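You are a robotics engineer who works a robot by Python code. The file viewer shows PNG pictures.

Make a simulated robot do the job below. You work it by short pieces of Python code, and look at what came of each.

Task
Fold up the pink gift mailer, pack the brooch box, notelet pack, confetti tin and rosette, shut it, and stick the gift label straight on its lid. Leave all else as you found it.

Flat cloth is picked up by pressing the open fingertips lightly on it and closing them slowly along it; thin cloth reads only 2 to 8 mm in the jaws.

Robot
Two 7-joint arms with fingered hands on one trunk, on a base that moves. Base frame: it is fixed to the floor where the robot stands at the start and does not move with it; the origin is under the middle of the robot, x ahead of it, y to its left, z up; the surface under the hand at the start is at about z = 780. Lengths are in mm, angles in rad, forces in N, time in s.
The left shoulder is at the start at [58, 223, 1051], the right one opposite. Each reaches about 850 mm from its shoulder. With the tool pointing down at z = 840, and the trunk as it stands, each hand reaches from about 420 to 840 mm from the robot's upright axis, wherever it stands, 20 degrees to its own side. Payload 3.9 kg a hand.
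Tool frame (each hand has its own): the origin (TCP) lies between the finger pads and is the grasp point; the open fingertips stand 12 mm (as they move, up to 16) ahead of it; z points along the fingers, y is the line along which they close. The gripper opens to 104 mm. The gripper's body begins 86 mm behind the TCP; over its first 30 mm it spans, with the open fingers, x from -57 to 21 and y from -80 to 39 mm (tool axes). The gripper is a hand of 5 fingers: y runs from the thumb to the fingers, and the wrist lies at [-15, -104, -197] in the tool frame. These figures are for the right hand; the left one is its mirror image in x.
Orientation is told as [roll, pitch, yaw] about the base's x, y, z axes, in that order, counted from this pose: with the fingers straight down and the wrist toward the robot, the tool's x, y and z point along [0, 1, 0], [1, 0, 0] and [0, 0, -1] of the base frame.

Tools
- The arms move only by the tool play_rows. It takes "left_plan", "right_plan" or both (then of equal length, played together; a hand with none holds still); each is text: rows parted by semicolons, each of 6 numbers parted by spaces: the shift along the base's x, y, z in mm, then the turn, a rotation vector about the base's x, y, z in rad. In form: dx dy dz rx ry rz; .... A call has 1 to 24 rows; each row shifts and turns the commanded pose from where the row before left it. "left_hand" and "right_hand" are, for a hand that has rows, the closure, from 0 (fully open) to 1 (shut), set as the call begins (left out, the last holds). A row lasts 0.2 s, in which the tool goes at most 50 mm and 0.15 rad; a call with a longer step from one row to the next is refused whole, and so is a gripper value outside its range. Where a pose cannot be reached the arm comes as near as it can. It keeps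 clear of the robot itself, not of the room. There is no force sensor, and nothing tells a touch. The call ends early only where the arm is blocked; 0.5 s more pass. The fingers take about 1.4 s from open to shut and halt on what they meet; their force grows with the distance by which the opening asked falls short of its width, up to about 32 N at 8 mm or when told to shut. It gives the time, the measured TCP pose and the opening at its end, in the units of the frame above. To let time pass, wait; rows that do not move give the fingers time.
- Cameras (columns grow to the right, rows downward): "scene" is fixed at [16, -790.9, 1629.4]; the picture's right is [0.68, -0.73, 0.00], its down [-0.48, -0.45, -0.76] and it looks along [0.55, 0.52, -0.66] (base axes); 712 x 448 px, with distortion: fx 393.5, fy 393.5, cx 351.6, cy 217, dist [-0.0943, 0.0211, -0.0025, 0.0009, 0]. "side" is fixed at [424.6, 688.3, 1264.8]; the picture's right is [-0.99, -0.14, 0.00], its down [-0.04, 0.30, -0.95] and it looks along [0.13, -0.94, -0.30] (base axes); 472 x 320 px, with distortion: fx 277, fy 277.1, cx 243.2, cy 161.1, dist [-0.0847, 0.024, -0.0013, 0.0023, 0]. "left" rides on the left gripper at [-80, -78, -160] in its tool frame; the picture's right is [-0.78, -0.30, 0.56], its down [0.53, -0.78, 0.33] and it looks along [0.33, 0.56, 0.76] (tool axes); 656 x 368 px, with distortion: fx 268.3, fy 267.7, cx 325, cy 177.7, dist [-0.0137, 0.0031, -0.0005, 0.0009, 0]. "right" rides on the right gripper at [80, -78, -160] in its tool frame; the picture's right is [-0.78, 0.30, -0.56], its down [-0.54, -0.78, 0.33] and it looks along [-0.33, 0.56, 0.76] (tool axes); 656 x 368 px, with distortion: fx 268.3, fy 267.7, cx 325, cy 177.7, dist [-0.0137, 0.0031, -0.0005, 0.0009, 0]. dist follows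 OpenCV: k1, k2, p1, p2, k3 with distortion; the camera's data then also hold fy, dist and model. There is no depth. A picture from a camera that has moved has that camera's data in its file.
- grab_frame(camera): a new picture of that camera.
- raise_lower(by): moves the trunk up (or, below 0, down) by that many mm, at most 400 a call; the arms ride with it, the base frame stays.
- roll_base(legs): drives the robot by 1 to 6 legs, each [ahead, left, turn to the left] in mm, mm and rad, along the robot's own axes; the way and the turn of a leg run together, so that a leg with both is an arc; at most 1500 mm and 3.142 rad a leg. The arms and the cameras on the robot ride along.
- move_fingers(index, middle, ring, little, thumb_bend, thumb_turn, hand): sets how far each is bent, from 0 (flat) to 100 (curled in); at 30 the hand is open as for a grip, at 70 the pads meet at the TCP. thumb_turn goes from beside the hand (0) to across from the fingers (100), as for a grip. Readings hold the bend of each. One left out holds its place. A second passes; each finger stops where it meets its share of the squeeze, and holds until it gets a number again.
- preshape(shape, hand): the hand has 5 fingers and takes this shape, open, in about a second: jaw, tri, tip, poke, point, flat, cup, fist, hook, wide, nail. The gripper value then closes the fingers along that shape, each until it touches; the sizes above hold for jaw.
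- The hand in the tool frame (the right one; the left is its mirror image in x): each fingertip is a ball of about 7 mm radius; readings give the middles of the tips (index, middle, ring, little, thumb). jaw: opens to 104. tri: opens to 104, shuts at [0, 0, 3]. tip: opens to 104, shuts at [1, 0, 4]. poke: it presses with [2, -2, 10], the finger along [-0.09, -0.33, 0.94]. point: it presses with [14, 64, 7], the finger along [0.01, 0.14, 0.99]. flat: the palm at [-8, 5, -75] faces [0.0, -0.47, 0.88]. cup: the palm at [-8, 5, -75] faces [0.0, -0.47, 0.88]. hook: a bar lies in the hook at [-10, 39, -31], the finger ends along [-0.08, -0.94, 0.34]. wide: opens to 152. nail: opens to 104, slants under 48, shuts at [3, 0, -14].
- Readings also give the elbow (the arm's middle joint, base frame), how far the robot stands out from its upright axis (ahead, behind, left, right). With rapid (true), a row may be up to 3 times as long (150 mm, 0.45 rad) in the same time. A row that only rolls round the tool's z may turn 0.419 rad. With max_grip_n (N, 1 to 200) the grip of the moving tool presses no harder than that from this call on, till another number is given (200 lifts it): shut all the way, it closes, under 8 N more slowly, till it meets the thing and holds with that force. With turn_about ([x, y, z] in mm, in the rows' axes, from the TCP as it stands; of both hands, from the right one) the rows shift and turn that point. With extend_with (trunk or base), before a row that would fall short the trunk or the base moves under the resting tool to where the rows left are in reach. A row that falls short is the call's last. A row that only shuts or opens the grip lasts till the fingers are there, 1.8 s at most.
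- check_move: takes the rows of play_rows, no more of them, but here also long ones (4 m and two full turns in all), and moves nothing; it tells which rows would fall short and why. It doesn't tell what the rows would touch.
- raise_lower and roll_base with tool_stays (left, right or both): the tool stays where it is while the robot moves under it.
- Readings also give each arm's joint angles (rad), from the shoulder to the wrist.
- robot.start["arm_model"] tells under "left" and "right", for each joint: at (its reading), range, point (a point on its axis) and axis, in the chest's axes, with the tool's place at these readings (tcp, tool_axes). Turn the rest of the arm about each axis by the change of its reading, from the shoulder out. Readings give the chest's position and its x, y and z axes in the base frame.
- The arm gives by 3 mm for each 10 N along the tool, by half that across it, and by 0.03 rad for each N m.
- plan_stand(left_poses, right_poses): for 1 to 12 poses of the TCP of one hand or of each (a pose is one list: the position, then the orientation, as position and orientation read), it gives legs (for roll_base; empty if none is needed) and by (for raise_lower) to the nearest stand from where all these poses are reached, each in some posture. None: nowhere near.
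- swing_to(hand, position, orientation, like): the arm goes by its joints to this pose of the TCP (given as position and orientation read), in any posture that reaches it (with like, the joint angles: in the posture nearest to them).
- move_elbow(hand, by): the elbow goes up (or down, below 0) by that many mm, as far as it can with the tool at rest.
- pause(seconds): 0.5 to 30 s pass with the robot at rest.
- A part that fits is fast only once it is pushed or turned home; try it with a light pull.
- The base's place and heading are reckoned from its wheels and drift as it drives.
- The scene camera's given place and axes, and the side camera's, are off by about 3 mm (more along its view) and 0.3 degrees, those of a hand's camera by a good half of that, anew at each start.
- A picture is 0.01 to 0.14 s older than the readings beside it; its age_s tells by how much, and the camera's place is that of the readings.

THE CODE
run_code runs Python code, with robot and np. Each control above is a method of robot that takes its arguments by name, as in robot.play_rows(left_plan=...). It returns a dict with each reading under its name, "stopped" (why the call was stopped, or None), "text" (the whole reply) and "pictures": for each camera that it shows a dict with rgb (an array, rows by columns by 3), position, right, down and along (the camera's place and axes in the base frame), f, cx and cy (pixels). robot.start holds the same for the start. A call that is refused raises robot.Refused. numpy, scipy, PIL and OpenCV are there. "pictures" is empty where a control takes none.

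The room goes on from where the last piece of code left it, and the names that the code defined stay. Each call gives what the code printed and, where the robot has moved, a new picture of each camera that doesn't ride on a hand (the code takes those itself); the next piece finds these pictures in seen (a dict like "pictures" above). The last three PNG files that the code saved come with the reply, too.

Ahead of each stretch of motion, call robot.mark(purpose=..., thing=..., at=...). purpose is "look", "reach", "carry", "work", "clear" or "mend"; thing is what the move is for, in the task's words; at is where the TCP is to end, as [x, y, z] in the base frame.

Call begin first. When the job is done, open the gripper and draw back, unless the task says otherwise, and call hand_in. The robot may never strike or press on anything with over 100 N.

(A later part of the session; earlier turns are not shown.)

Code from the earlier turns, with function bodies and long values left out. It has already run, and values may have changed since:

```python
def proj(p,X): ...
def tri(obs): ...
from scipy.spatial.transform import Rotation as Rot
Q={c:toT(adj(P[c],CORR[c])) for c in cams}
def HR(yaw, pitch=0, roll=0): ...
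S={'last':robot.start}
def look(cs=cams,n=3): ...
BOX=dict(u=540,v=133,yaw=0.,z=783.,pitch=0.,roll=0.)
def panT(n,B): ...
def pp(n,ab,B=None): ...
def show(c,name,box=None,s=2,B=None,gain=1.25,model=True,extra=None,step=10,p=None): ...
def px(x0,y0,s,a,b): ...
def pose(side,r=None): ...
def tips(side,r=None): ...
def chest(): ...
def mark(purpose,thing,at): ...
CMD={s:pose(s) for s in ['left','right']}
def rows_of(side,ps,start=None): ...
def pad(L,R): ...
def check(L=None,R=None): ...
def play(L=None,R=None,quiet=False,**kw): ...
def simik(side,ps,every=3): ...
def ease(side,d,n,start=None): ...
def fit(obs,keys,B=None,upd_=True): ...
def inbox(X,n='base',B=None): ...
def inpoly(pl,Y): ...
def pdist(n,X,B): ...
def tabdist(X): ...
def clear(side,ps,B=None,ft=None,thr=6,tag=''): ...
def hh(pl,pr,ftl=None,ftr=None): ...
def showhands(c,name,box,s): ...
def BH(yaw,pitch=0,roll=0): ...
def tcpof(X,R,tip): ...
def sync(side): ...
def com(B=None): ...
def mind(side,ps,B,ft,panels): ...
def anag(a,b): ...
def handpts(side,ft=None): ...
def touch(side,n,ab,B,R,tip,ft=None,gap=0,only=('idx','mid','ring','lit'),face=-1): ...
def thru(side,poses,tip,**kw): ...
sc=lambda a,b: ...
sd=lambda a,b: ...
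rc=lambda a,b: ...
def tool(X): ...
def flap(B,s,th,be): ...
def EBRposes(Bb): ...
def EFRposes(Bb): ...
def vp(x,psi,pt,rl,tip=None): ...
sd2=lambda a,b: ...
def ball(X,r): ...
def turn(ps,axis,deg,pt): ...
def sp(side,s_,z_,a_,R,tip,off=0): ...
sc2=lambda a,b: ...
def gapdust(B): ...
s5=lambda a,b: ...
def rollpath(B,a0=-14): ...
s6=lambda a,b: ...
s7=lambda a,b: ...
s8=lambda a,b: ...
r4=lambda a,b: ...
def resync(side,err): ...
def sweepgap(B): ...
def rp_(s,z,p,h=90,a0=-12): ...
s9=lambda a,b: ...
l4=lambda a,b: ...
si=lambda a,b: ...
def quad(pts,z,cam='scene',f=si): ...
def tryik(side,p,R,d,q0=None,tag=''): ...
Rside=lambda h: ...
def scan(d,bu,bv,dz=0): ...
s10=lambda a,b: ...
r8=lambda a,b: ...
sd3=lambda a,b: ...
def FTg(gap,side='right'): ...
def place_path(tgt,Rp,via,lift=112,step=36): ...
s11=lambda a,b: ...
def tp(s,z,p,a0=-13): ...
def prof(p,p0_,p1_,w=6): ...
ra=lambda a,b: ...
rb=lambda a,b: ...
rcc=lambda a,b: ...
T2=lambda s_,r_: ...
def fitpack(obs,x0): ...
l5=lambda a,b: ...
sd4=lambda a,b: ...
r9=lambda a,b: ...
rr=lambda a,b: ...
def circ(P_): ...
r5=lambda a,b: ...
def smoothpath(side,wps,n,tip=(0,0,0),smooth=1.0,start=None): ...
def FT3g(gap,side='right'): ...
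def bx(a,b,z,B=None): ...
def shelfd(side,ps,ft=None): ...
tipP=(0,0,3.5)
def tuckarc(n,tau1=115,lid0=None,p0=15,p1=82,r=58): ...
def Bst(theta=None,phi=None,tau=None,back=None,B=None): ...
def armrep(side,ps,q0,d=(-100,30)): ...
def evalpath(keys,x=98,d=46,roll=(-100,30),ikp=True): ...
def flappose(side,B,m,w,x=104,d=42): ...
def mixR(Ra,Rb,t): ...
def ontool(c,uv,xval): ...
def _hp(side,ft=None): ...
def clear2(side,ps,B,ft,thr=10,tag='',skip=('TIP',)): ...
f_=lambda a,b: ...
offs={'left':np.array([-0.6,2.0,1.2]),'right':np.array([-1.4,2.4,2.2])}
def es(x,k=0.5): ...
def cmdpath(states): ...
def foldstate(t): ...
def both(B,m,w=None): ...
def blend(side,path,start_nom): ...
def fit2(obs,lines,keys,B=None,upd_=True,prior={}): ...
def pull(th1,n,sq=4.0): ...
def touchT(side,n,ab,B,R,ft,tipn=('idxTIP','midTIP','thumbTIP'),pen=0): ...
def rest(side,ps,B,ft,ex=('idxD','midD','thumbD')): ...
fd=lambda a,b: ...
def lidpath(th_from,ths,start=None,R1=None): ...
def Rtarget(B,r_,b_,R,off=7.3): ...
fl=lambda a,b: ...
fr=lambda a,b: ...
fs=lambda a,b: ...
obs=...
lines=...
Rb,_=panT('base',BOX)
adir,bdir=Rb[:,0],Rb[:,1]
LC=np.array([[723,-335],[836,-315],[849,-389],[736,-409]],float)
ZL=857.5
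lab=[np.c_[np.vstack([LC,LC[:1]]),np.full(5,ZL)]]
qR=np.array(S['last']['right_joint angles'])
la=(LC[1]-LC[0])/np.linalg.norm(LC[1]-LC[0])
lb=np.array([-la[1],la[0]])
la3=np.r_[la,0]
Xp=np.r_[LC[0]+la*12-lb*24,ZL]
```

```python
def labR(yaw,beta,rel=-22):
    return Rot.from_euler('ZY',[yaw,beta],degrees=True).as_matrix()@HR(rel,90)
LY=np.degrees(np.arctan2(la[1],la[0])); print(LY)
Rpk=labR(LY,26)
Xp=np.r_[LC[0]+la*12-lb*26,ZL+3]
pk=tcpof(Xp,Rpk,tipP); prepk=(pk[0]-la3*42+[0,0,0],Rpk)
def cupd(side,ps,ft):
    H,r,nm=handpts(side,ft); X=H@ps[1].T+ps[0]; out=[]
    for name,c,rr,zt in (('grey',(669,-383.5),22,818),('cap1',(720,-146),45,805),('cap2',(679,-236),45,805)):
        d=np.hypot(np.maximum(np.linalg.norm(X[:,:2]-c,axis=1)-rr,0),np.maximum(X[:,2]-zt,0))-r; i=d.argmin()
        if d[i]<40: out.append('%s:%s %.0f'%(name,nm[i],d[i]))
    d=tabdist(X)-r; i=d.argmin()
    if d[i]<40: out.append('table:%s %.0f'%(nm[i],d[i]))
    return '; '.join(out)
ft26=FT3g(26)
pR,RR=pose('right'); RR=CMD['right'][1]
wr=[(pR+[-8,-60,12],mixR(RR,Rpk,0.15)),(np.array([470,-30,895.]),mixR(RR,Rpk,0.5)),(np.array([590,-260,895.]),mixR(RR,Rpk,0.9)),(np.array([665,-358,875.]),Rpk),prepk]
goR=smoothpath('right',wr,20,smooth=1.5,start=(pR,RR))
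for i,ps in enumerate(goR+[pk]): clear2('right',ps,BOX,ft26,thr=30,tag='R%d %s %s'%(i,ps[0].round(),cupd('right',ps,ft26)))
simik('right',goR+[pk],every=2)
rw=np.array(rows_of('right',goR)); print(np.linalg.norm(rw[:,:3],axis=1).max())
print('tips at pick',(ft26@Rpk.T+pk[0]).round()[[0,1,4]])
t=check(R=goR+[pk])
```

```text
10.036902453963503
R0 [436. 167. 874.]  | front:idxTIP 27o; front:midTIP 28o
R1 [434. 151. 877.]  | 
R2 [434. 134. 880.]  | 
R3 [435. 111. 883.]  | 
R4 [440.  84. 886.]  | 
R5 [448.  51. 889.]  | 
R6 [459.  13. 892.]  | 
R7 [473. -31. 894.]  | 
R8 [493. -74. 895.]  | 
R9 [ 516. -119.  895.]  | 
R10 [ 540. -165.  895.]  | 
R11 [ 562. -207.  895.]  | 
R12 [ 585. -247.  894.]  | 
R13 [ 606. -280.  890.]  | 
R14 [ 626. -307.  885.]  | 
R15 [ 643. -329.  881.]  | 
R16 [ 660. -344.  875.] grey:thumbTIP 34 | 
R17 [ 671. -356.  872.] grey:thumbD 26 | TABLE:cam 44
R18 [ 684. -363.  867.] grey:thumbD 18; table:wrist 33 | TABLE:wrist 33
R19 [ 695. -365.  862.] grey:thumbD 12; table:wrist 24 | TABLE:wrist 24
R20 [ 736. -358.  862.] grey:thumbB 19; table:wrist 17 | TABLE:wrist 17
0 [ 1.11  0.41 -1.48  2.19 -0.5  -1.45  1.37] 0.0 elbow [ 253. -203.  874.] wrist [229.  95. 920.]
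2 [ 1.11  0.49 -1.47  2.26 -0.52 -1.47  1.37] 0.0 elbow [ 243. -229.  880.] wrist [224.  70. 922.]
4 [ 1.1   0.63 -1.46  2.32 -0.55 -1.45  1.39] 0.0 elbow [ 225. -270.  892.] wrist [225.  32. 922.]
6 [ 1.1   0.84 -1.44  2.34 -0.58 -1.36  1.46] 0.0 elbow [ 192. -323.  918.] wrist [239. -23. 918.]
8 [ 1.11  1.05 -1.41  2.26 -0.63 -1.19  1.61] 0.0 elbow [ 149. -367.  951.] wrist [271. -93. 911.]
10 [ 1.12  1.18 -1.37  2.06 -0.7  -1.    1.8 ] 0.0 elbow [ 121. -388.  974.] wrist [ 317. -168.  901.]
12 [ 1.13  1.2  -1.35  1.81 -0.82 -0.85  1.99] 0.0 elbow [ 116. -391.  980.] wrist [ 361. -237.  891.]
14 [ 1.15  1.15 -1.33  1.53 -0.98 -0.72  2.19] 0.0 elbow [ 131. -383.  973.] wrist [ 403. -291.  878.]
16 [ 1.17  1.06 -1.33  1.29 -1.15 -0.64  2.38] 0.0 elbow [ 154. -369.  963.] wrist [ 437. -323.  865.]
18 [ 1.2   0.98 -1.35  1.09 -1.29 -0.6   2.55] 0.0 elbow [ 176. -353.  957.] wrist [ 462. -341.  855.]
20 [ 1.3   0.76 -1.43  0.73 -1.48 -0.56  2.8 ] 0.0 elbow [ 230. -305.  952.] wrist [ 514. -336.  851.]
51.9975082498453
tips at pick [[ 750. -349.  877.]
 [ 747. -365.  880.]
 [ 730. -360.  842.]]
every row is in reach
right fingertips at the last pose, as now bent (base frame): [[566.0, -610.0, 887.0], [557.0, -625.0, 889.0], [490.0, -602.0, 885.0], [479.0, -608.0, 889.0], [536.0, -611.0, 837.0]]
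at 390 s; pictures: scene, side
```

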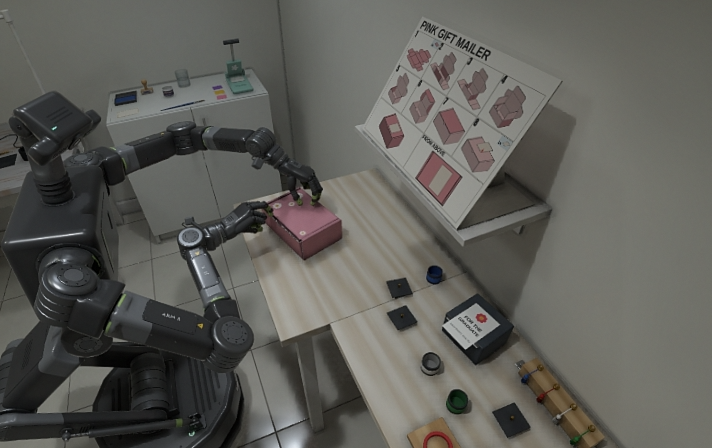

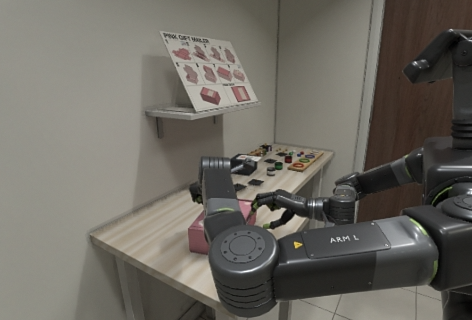

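```python
mark('clear','lid of the pink gift mailer',CMD['left'][0]+bdir*25+[0,0,40])
p,R=CMD['left']
play(L=[(p+[0,0,5],R),(p+[0,0,13],R),(p+bdir*8+[0,0,26],R),(p+bdir*20+[0,0,36],R),(p+bdir*25+[0,0,40],R)])
look(n=6)
show('right','b.png',box=(140,120,380,280),s=4,gain=1.4,model=False)
show('scene','c.png',box=(255,180,350,265),s=10,gain=1.5,model=False)
show('left','a.png',s=1.5,gain=1.2)
```

```text
left tcp [574.5 231.6 914.2] [-29.8   9.9 -10.1] err [-0.3  2.5  2.2] [-0.   0.1 -0.2] q [ 1.62  0.69 -1.29  1.54  1.37 -0.95  0.37] gap 27.3 bend [60.0, 60.0, 95.0, 96.0, 60.0, 100.0]
   tips [[587.7, 213.7, 915.6], [596.4, 226.9, 912.7], [577.9, 268.7, 961.7], [581.0, 281.1, 965.3], [556.4, 241.9, 907.8]]
right tcp [438.2 178.9 871.7] [16.1 49.8  0.1] err [0.1 3.1 1.6] [-0.   0.2  0.1] q [ 1.11  0.37 -1.48  2.17 -0.48 -1.45  1.37] gap 41.9 bend [54.0, 54.0, 95.0, 96.0, 54.0, 100.0]
   tips [[456.1, 192.9, 889.8], [460.8, 176.2, 890.1], [400.2, 141.5, 901.5], [397.4, 129.8, 905.6], [422.9, 174.3, 847.9]]
at 392 s; pictures: scene, side, b.png, c.png, a.png
```

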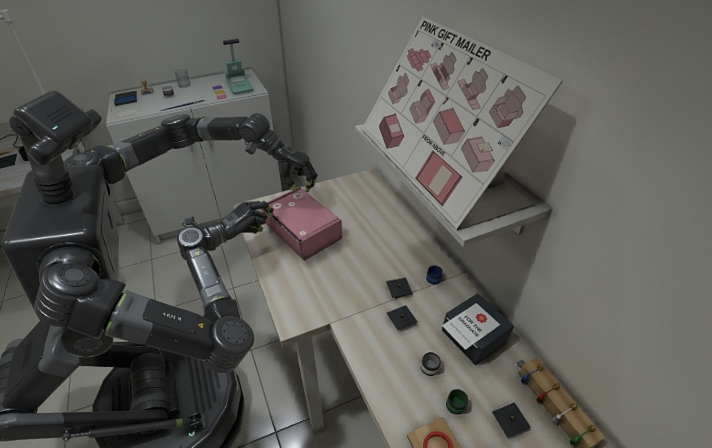

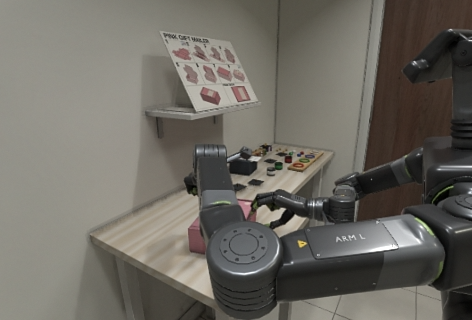

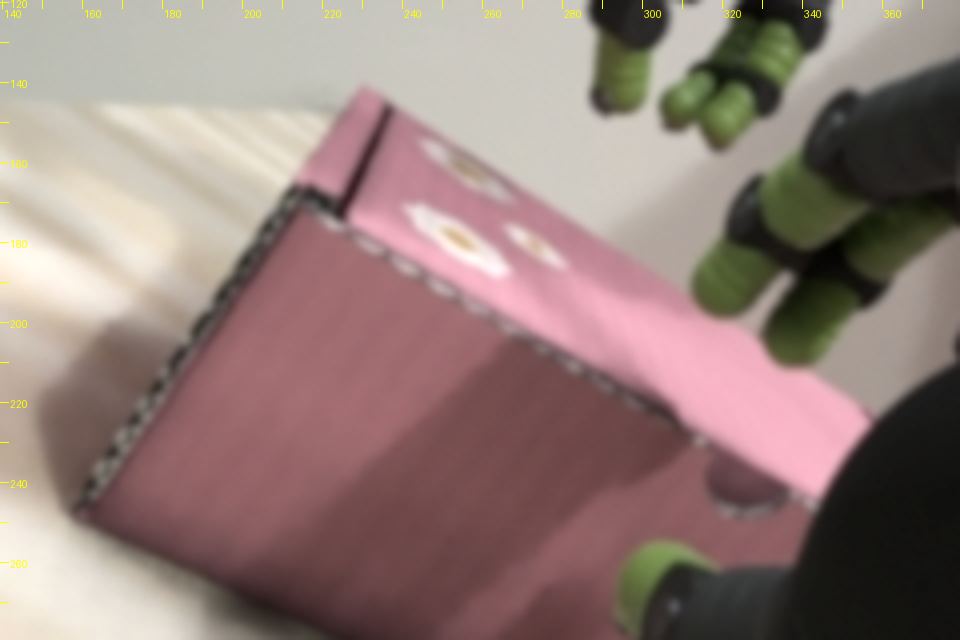

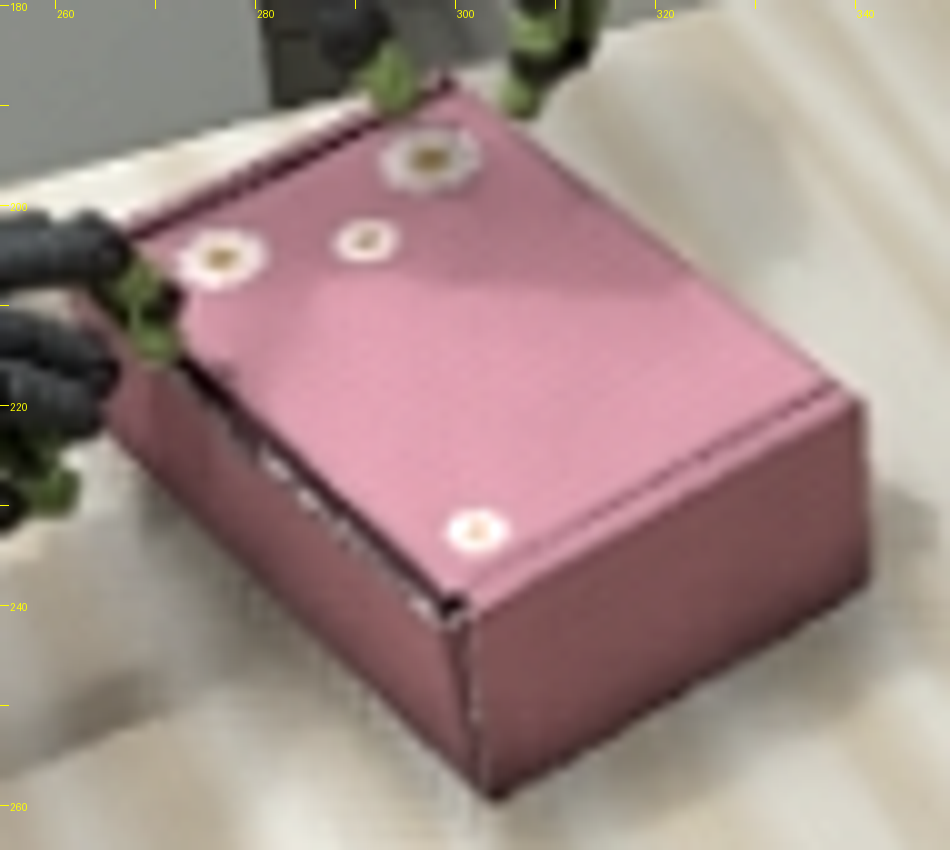

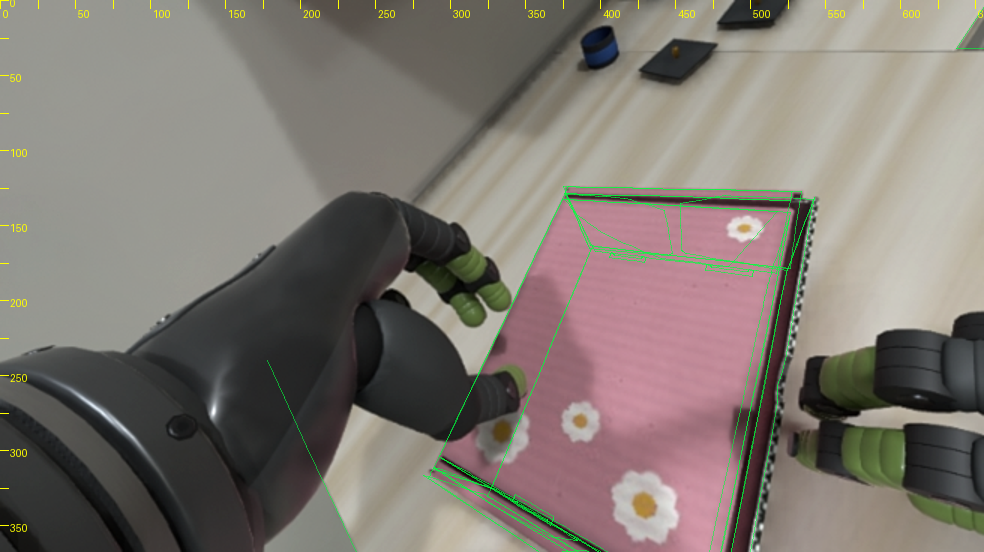

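```python
hd=np.array([np.cos(np.radians(-12)),np.sin(np.radians(-12)),0])
prepk=(pk[0]-hd*42+[0,0,1],Rpk)
pR,RR=CMD['right']
wr=[(pR+[-8,-60,12],mixR(RR,Rpk,0.15)),(np.array([470,-30,895.]),mixR(RR,Rpk,0.5)),(np.array([585,-250,895.]),mixR(RR,Rpk,0.9)),(np.array([660,-338,873.]),Rpk),(prepk[0]-offs['right'],Rpk)]
goR=smoothpath('right',wr,22,smooth=1.5)
rw=np.array(rows_of('right',goR)); print(np.linalg.norm(rw[:,:3],axis=1).max(),[cupd('right',ps,ft26) for ps in goR[-3:]])
mark('reach','gift label',goR[-1][0])
play(R=goR,right_hand=0.75,max_grip_n=12)
look()
show('right','a.png',s=1.5,model=False,extra=lab)
show('scene','b.png',box=(380,270,530,400),s=6,model=False,extra=lab,gain=1.2)
show('side','c.png',box=(215,135,315,195),s=9,model=False,extra=lab,gain=1.2)
```

```text
43.97613136603987 ['grey:thumbTIP 26; table:wrist 39', 'grey:thumbD 21; table:wrist 30', 'grey:thumbD 17; table:wrist 22']
left tcp [573.9 230.  913.8] [-29.8   9.8 -10. ] err [-1.   0.9  1.8] [ 0.1  0.2 -0.2] q [ 1.62  0.69 -1.29  1.54  1.36 -0.94  0.37] gap 27.3 bend [60.0, 60.0, 95.0, 96.0, 60.0, 100.0]
   tips [[587.1, 212.1, 915.1], [595.7, 225.4, 912.2], [577.3, 267.0, 961.4], [580.4, 279.4, 965.1], [555.8, 240.3, 907.4]]
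right tcp [ 694.2 -348.5  864.5] [  9.5  63.9 -21. ] err [-1.7  2.5  4.2] [0.4 0.2 0.4] q [ 1.18  0.94 -1.28  1.09 -1.29 -0.57  2.49] gap 26.6 bend [60.0, 60.0, 95.0, 96.0, 60.0, 100.0]
   tips [[707.7, -339.6, 879.8], [705.0, -356.4, 882.6], [638.0, -361.8, 884.4], [629.6, -370.6, 888.4], [687.9, -350.7, 844.2]]
at 397 s; pictures: scene, side, a.png, b.png, c.png
```

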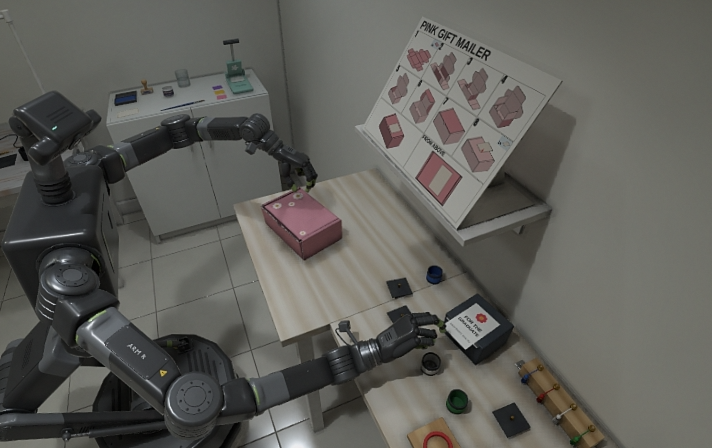

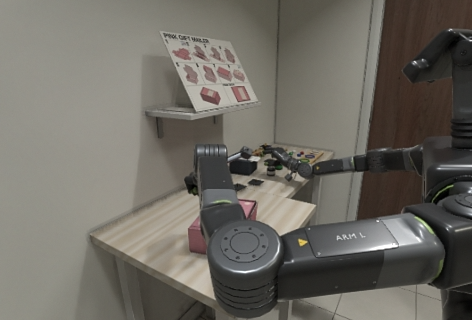

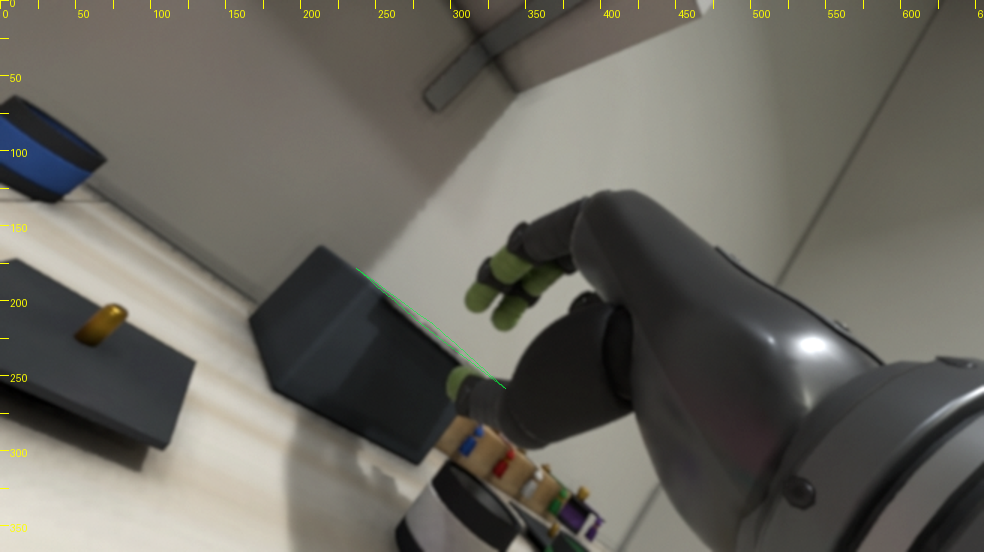

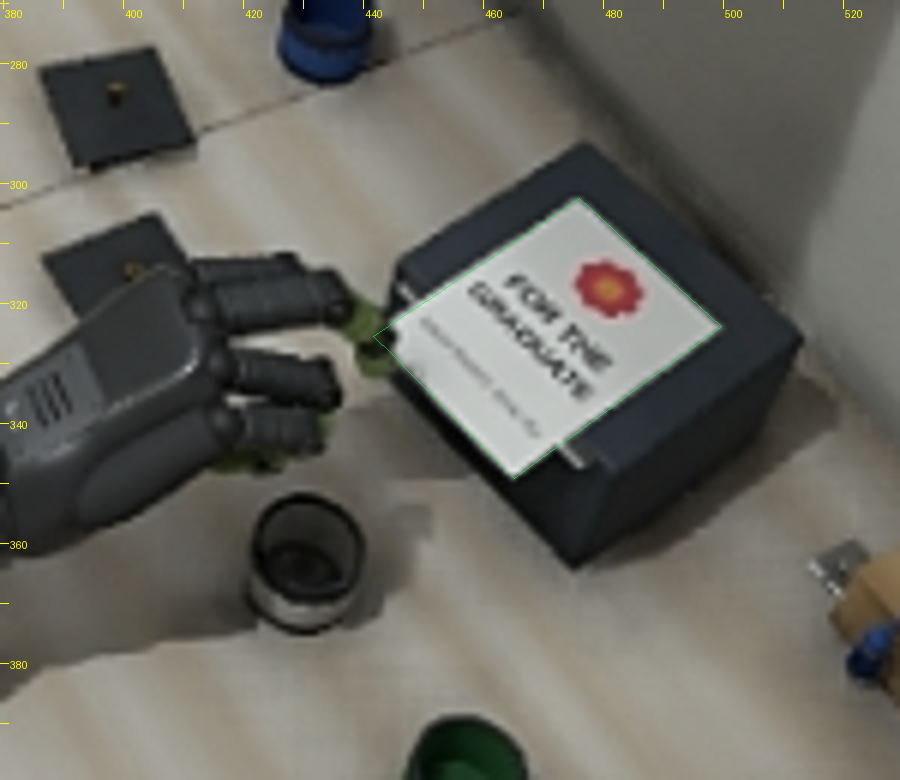

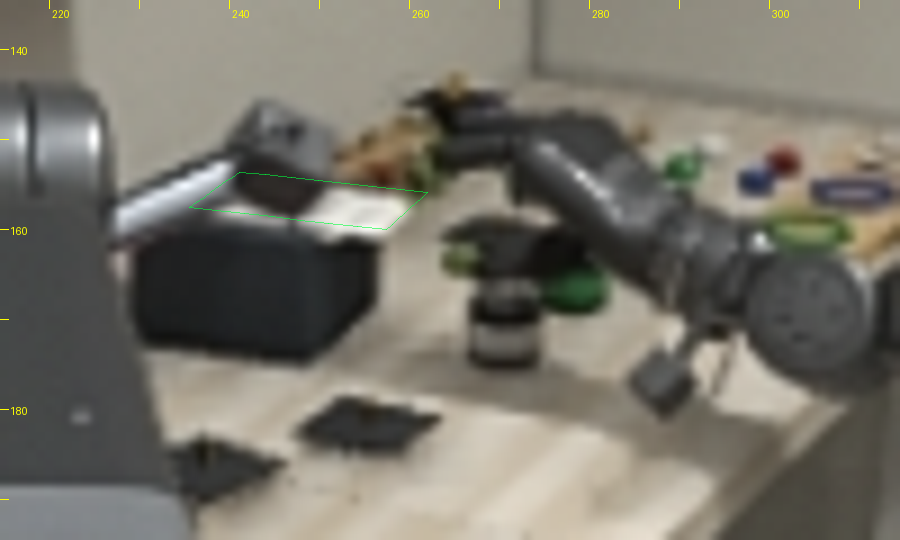

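```python
look(['right'],8)
show('right','a.png',box=(200,150,350,280),s=6.5,model=False,gain=2.0)
show('right','b.png',box=(200,150,350,280),s=6.5,model=False,gain=2.0,extra=lab)
print(Q['right']['position'], proj(Q['right'],lab[0]).round(1))
```

```text
[ 535.93756652 -241.48771552  848.05632884] [[287.9 215.4]
 [237.4 178.7]
 [279.8 215.2]
 [336.5 258.2]
 [287.9 215.4]]
at 397 s; pictures: a.png, b.png
```

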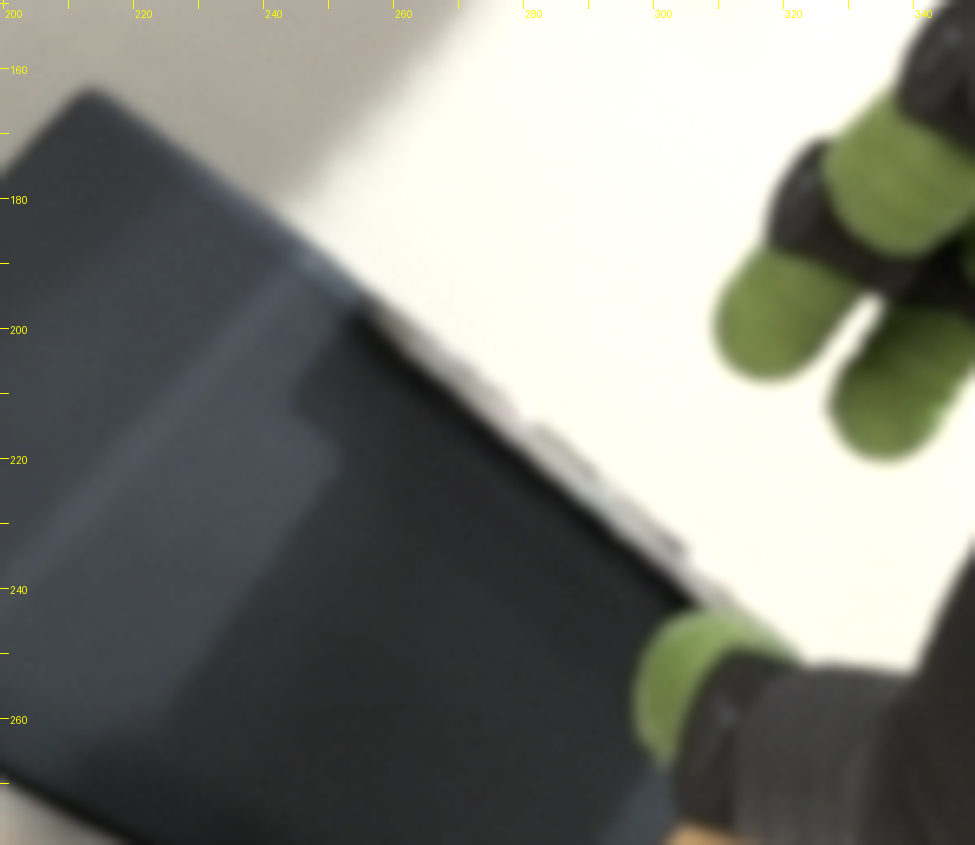

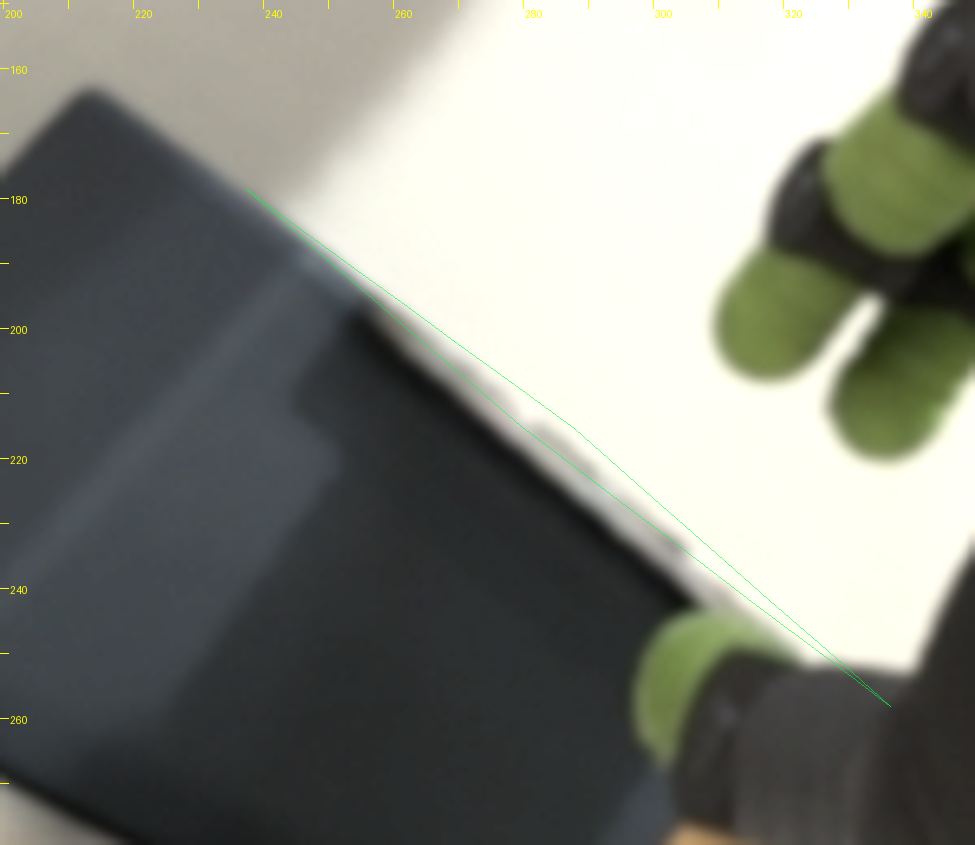

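```python
offs['right']=np.array([-1.7,2.5,4.2])
tgt=(pk[0]-offs['right']+la3*0.5,Rpk)
mark('reach','gift label',tgt[0])
play(R=smoothpath('right',[tgt],5))
look(['right','scene'],6)
T_=np.array(tips('right'))[[0,1,4]]; print(np.c_[(T_[:,:2]-LC[0])@la,-(T_[:,:2]-LC[0])@lb,T_[:,2]-ZL].round(1))
show('right','a.png',box=(200,150,380,290),s=5.5,model=False,gain=1.2)
show('scene','b.png',box=(410,280,530,400),s=7.5,model=False,extra=lab,gain=1.2)
```

```text
left tcp [573.8 229.9 913.8] [-29.8   9.8  -9.9] err [-1.   0.8  1.8] [ 0.2  0.1 -0.1] q [ 1.62  0.69 -1.29  1.54  1.36 -0.94  0.37] gap 27.3 bend [60.0, 60.0, 95.0, 96.0, 60.0, 100.0]
   tips [[587.1, 212.0, 915.1], [595.7, 225.3, 912.2], [577.2, 266.8, 961.4], [580.3, 279.3, 965.1], [555.7, 240.2, 907.4]]
right tcp [ 737.3 -357.5  860.9] [  9.5  63.9 -21. ] err [-1.1  2.6  3.2] [0.4 0.2 0.4] q [ 1.27  0.77 -1.34  0.76 -1.52 -0.53  2.78] gap 26.6 bend [60.0, 60.0, 95.0, 96.0, 60.0, 100.0]
   tips [[750.7, -348.6, 876.2], [748.0, -365.4, 879.0], [681.1, -370.8, 880.8], [672.7, -379.6, 884.8], [730.9, -359.7, 840.6]]
[[ 24.9  18.3  18.7]
 [ 19.4  34.3  21.5]
 [  3.5  25.7 -16.9]]
at 399 s; pictures: scene, side, a.png, b.png
```

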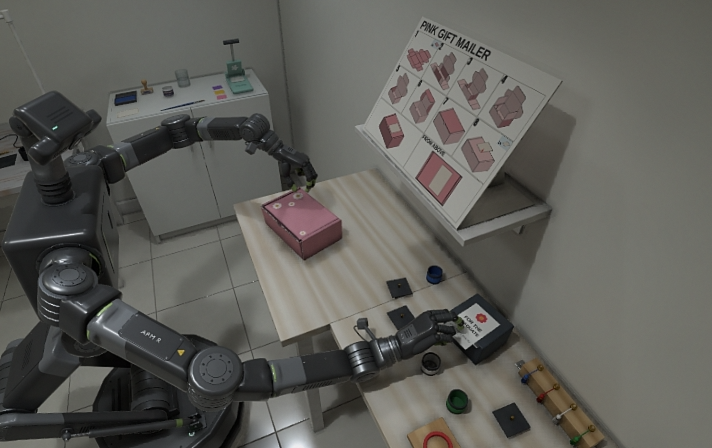

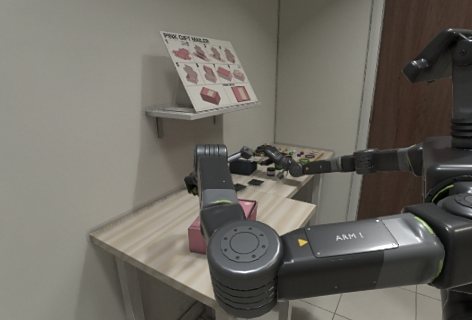

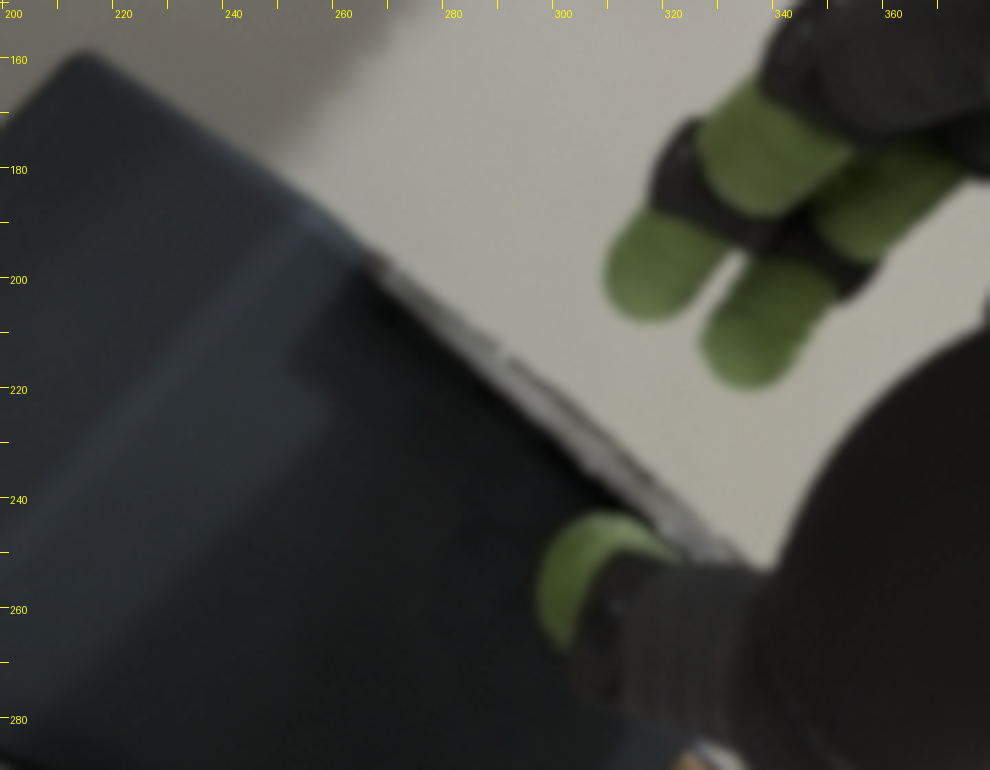

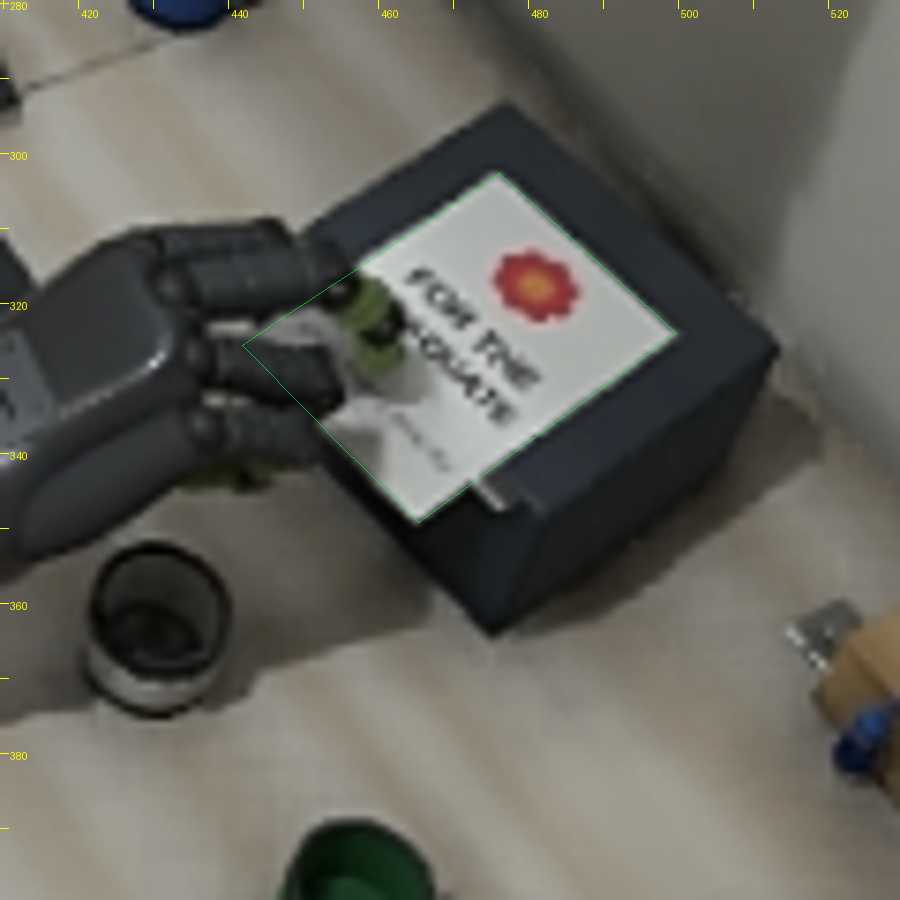

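```python
print(proj(Q['right'],lab[0]).round(1))
Xc=tri([(Q['right'],292.0,214.0),(Q['scene'],442.0,325.5)]); print(Xc)
Xb=tri([(Q['right'],268.5,197.5),(Q['scene'],446.0,317.0)]); print('bar left end',Xb)
```

```text
[[308.3 223.8]
 [242.6 178.1]
 [290.2 219.8]
 [362.1 273.2]
 [308.3 223.8]]
(array([ 728.2438004 , -328.65129961,  853.50707265]), [array([1.9, 6.6]), array([-0.1, -1.8])])
bar left end (array([ 748.14494739, -315.34162334,  854.06859988]), [array([0.7, 2.6]), array([-0.1, -0.8])])
at 399 s; pictures: none, as the robot has not moved
```

```python
look(['right'],16)
from PIL import Image, ImageDraw
a=Q['right']['rgb'][185:275,250:350].astype(float); m=np.median(a[:15,50:60].reshape(-1,3),0); print(m)
g=np.clip((a-m)*5+128,0,255).astype(np.uint8); im=Image.fromarray(g).resize((1000,900),Image.BICUBIC); d=ImageDraw.Draw(im)
for uv in proj(Q['right'],lab[0]): x,y=(uv-[250,185]+.5)*10; d.ellipse([x-4,y-4,x+4,y+4],outline=(255,0,0))
im.save('a.png')
```

```text
[131. 130. 123.]
at 399 s; pictures: a.png
```

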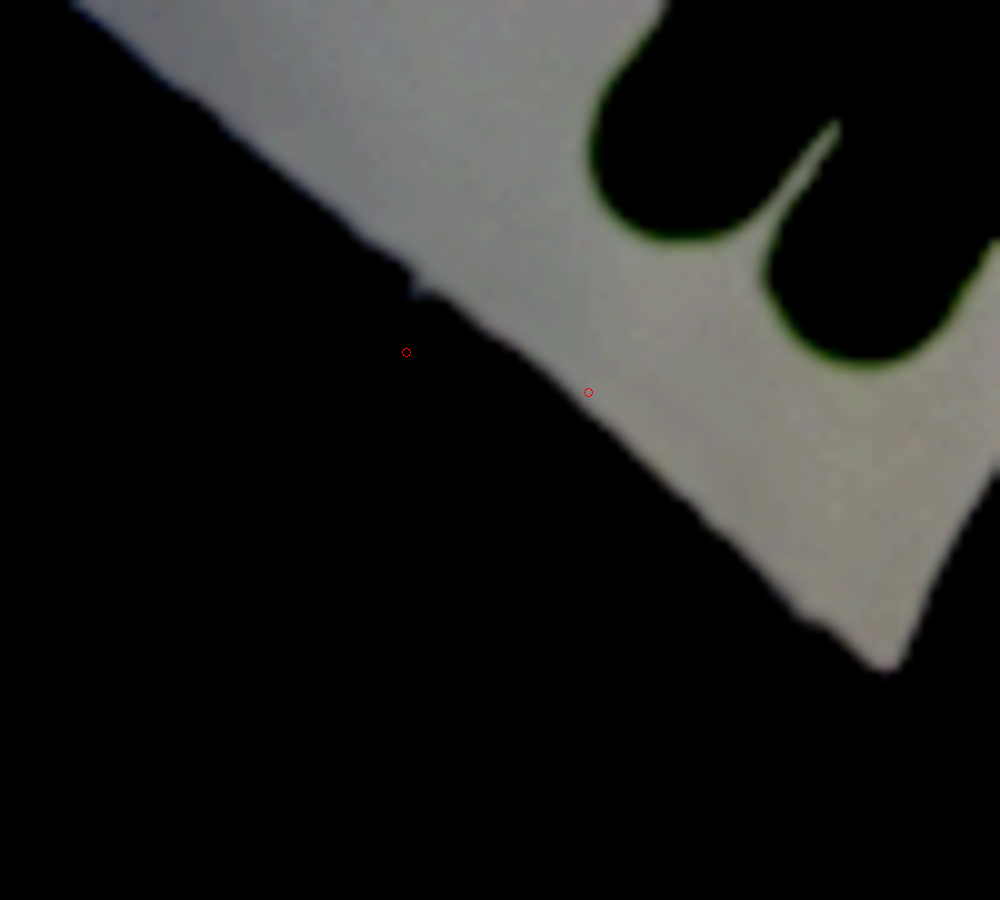

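```python
p,R=CMD['right']; q=(p+la3*2.5+[0,0,1.5],R)
play(R=[q,q,q,q],right_hand=1.0,max_grip_n=14)
look(['right','scene','side'],6)
T_=np.array(tips('right'))[[0,1,4]]; print(np.c_[(T_[:,:2]-LC[0])@la,-(T_[:,:2]-LC[0])@lb,T_[:,2]-ZL].round(1))
show('right','a.png',box=(200,150,380,290),s=5.5,model=False,gain=1.3)
show('scene','b.png',box=(410,280,530,400),s=7.5,model=False,extra=lab,gain=1.2)
```

```text
left tcp [573.8 230.  913.8] [-29.6   9.7 -10. ] err [-1.1  0.9  1.8] [ 0.2  0.2 -0. ] q [ 1.62  0.69 -1.29  1.54  1.36 -0.94  0.37] gap 27.3 bend [60.0, 60.0, 95.0, 96.0, 60.0, 100.0]
   tips [[587.1, 212.1, 915.1], [595.7, 225.4, 912.2], [577.2, 267.0, 961.4], [580.2, 279.4, 965.1], [555.7, 240.2, 907.5]]
right tcp [ 739.9 -357.9  862.4] [  9.7  63.8 -21.1] err [-1.   1.8  3.2] [0.3 0.2 0.4] q [ 1.28  0.76 -1.34  0.74 -1.53 -0.53  2.79] gap 0.0 bend [69.0, 70.0, 95.0, 96.0, 70.0, 100.0]
   tips [[748.5, -350.4, 864.2], [742.6, -367.3, 865.3], [683.7, -371.3, 882.4], [675.3, -380.0, 886.4], [738.3, -359.0, 853.5]]
[[22.5 19.6  6.7]
 [13.6 35.3  7.8]
 [10.9 26.3 -4. ]]
at 400 s; pictures: scene, side, a.png, b.png
```

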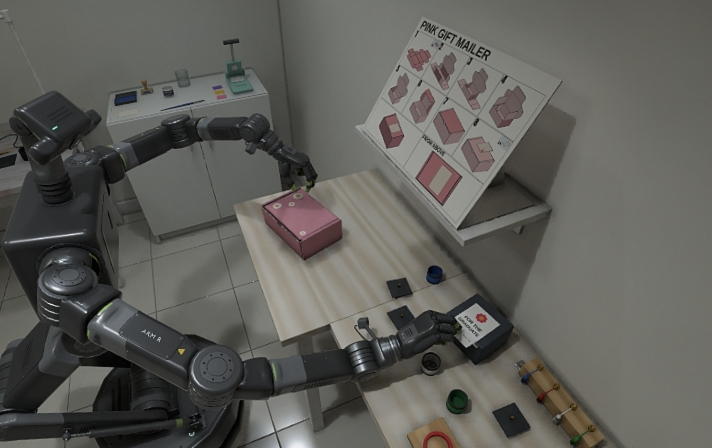

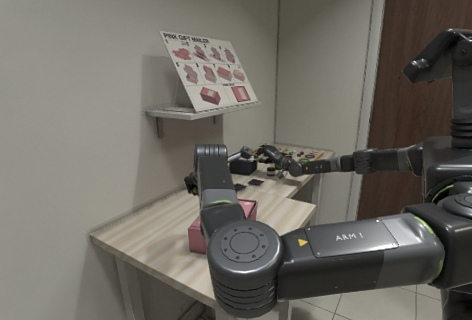

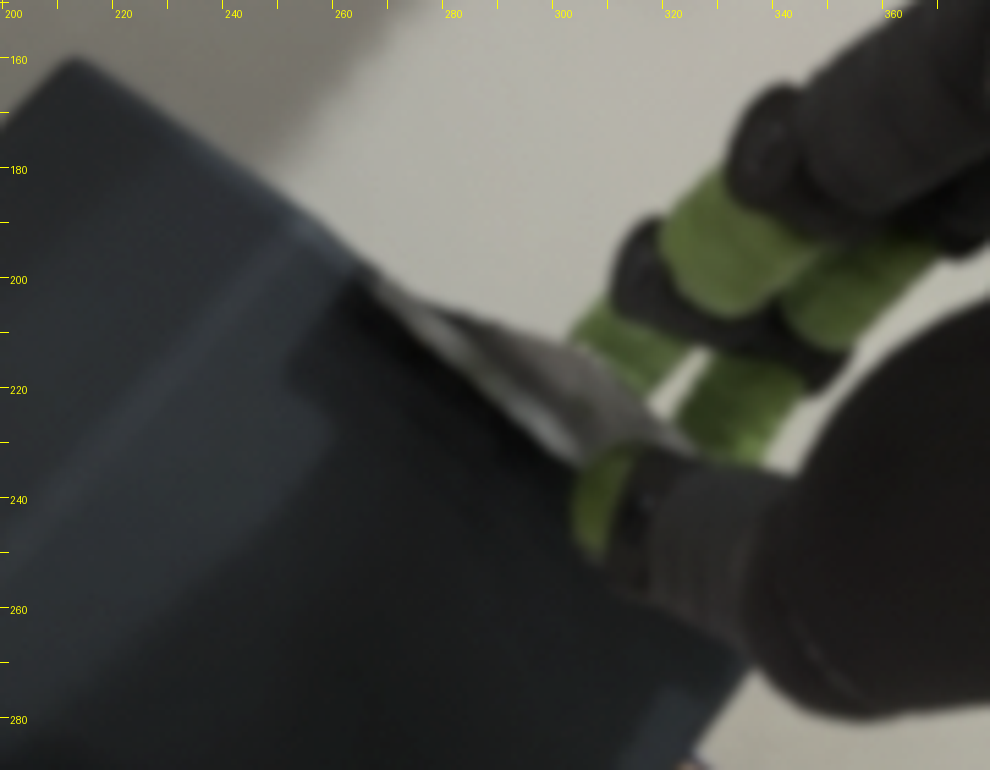

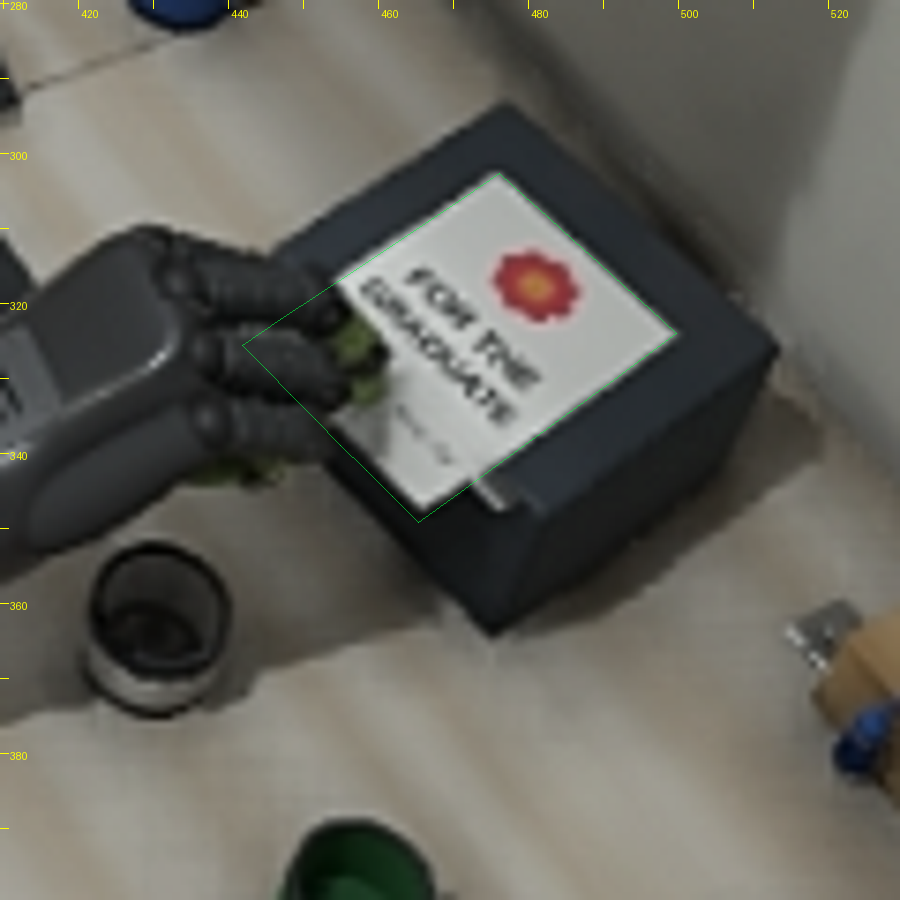

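```python
p,R=CMD['right']
pe=[(p+la3*0.22*h+[0,0,h],R) for h in (3,9,17,25,31)]
mark('carry','gift label',bx(-46,-9,125))
play(R=pe)
look(['right','scene','side'],6)
show('right','a.png',box=(180,130,380,290),s=5,model=False,gain=1.3)
show('scene','b.png',box=(410,280,530,400),s=7.5,model=False,extra=lab,gain=1.2)
show('side','c.png',box=(215,135,315,195),s=9,model=False,extra=lab,gain=1.2)
```

```text
left tcp [573.9 230.  913.7] [-29.6   9.7 -10. ] err [-1.   0.9  1.7] [ 0.2  0.2 -0. ] q [ 1.62  0.69 -1.29  1.54  1.36 -0.94  0.37] gap 27.3 bend [60.0, 60.0, 95.0, 96.0, 60.0, 100.0]
   tips [[587.1, 212.1, 915.0], [595.8, 225.4, 912.1], [577.3, 267.0, 961.3], [580.3, 279.4, 965.0], [555.8, 240.3, 907.4]]
right tcp [ 745.1 -357.9  894.3] [  9.5  63.9 -21.1] err [-2.5  0.6  4.1] [0.4 0.2 0.3] q [ 1.32  0.78 -1.31  0.78 -1.49 -0.46  2.72] gap 0.0 bend [71.0, 72.0, 100.0, 100.0, 71.0, 100.0]
   tips [[750.1, -349.9, 895.6], [747.7, -368.3, 895.9], [681.1, -368.7, 919.9], [674.9, -379.2, 923.8], [743.6, -358.6, 888.6]]
at 402 s; pictures: scene, side, a.png, b.png, c.png
```

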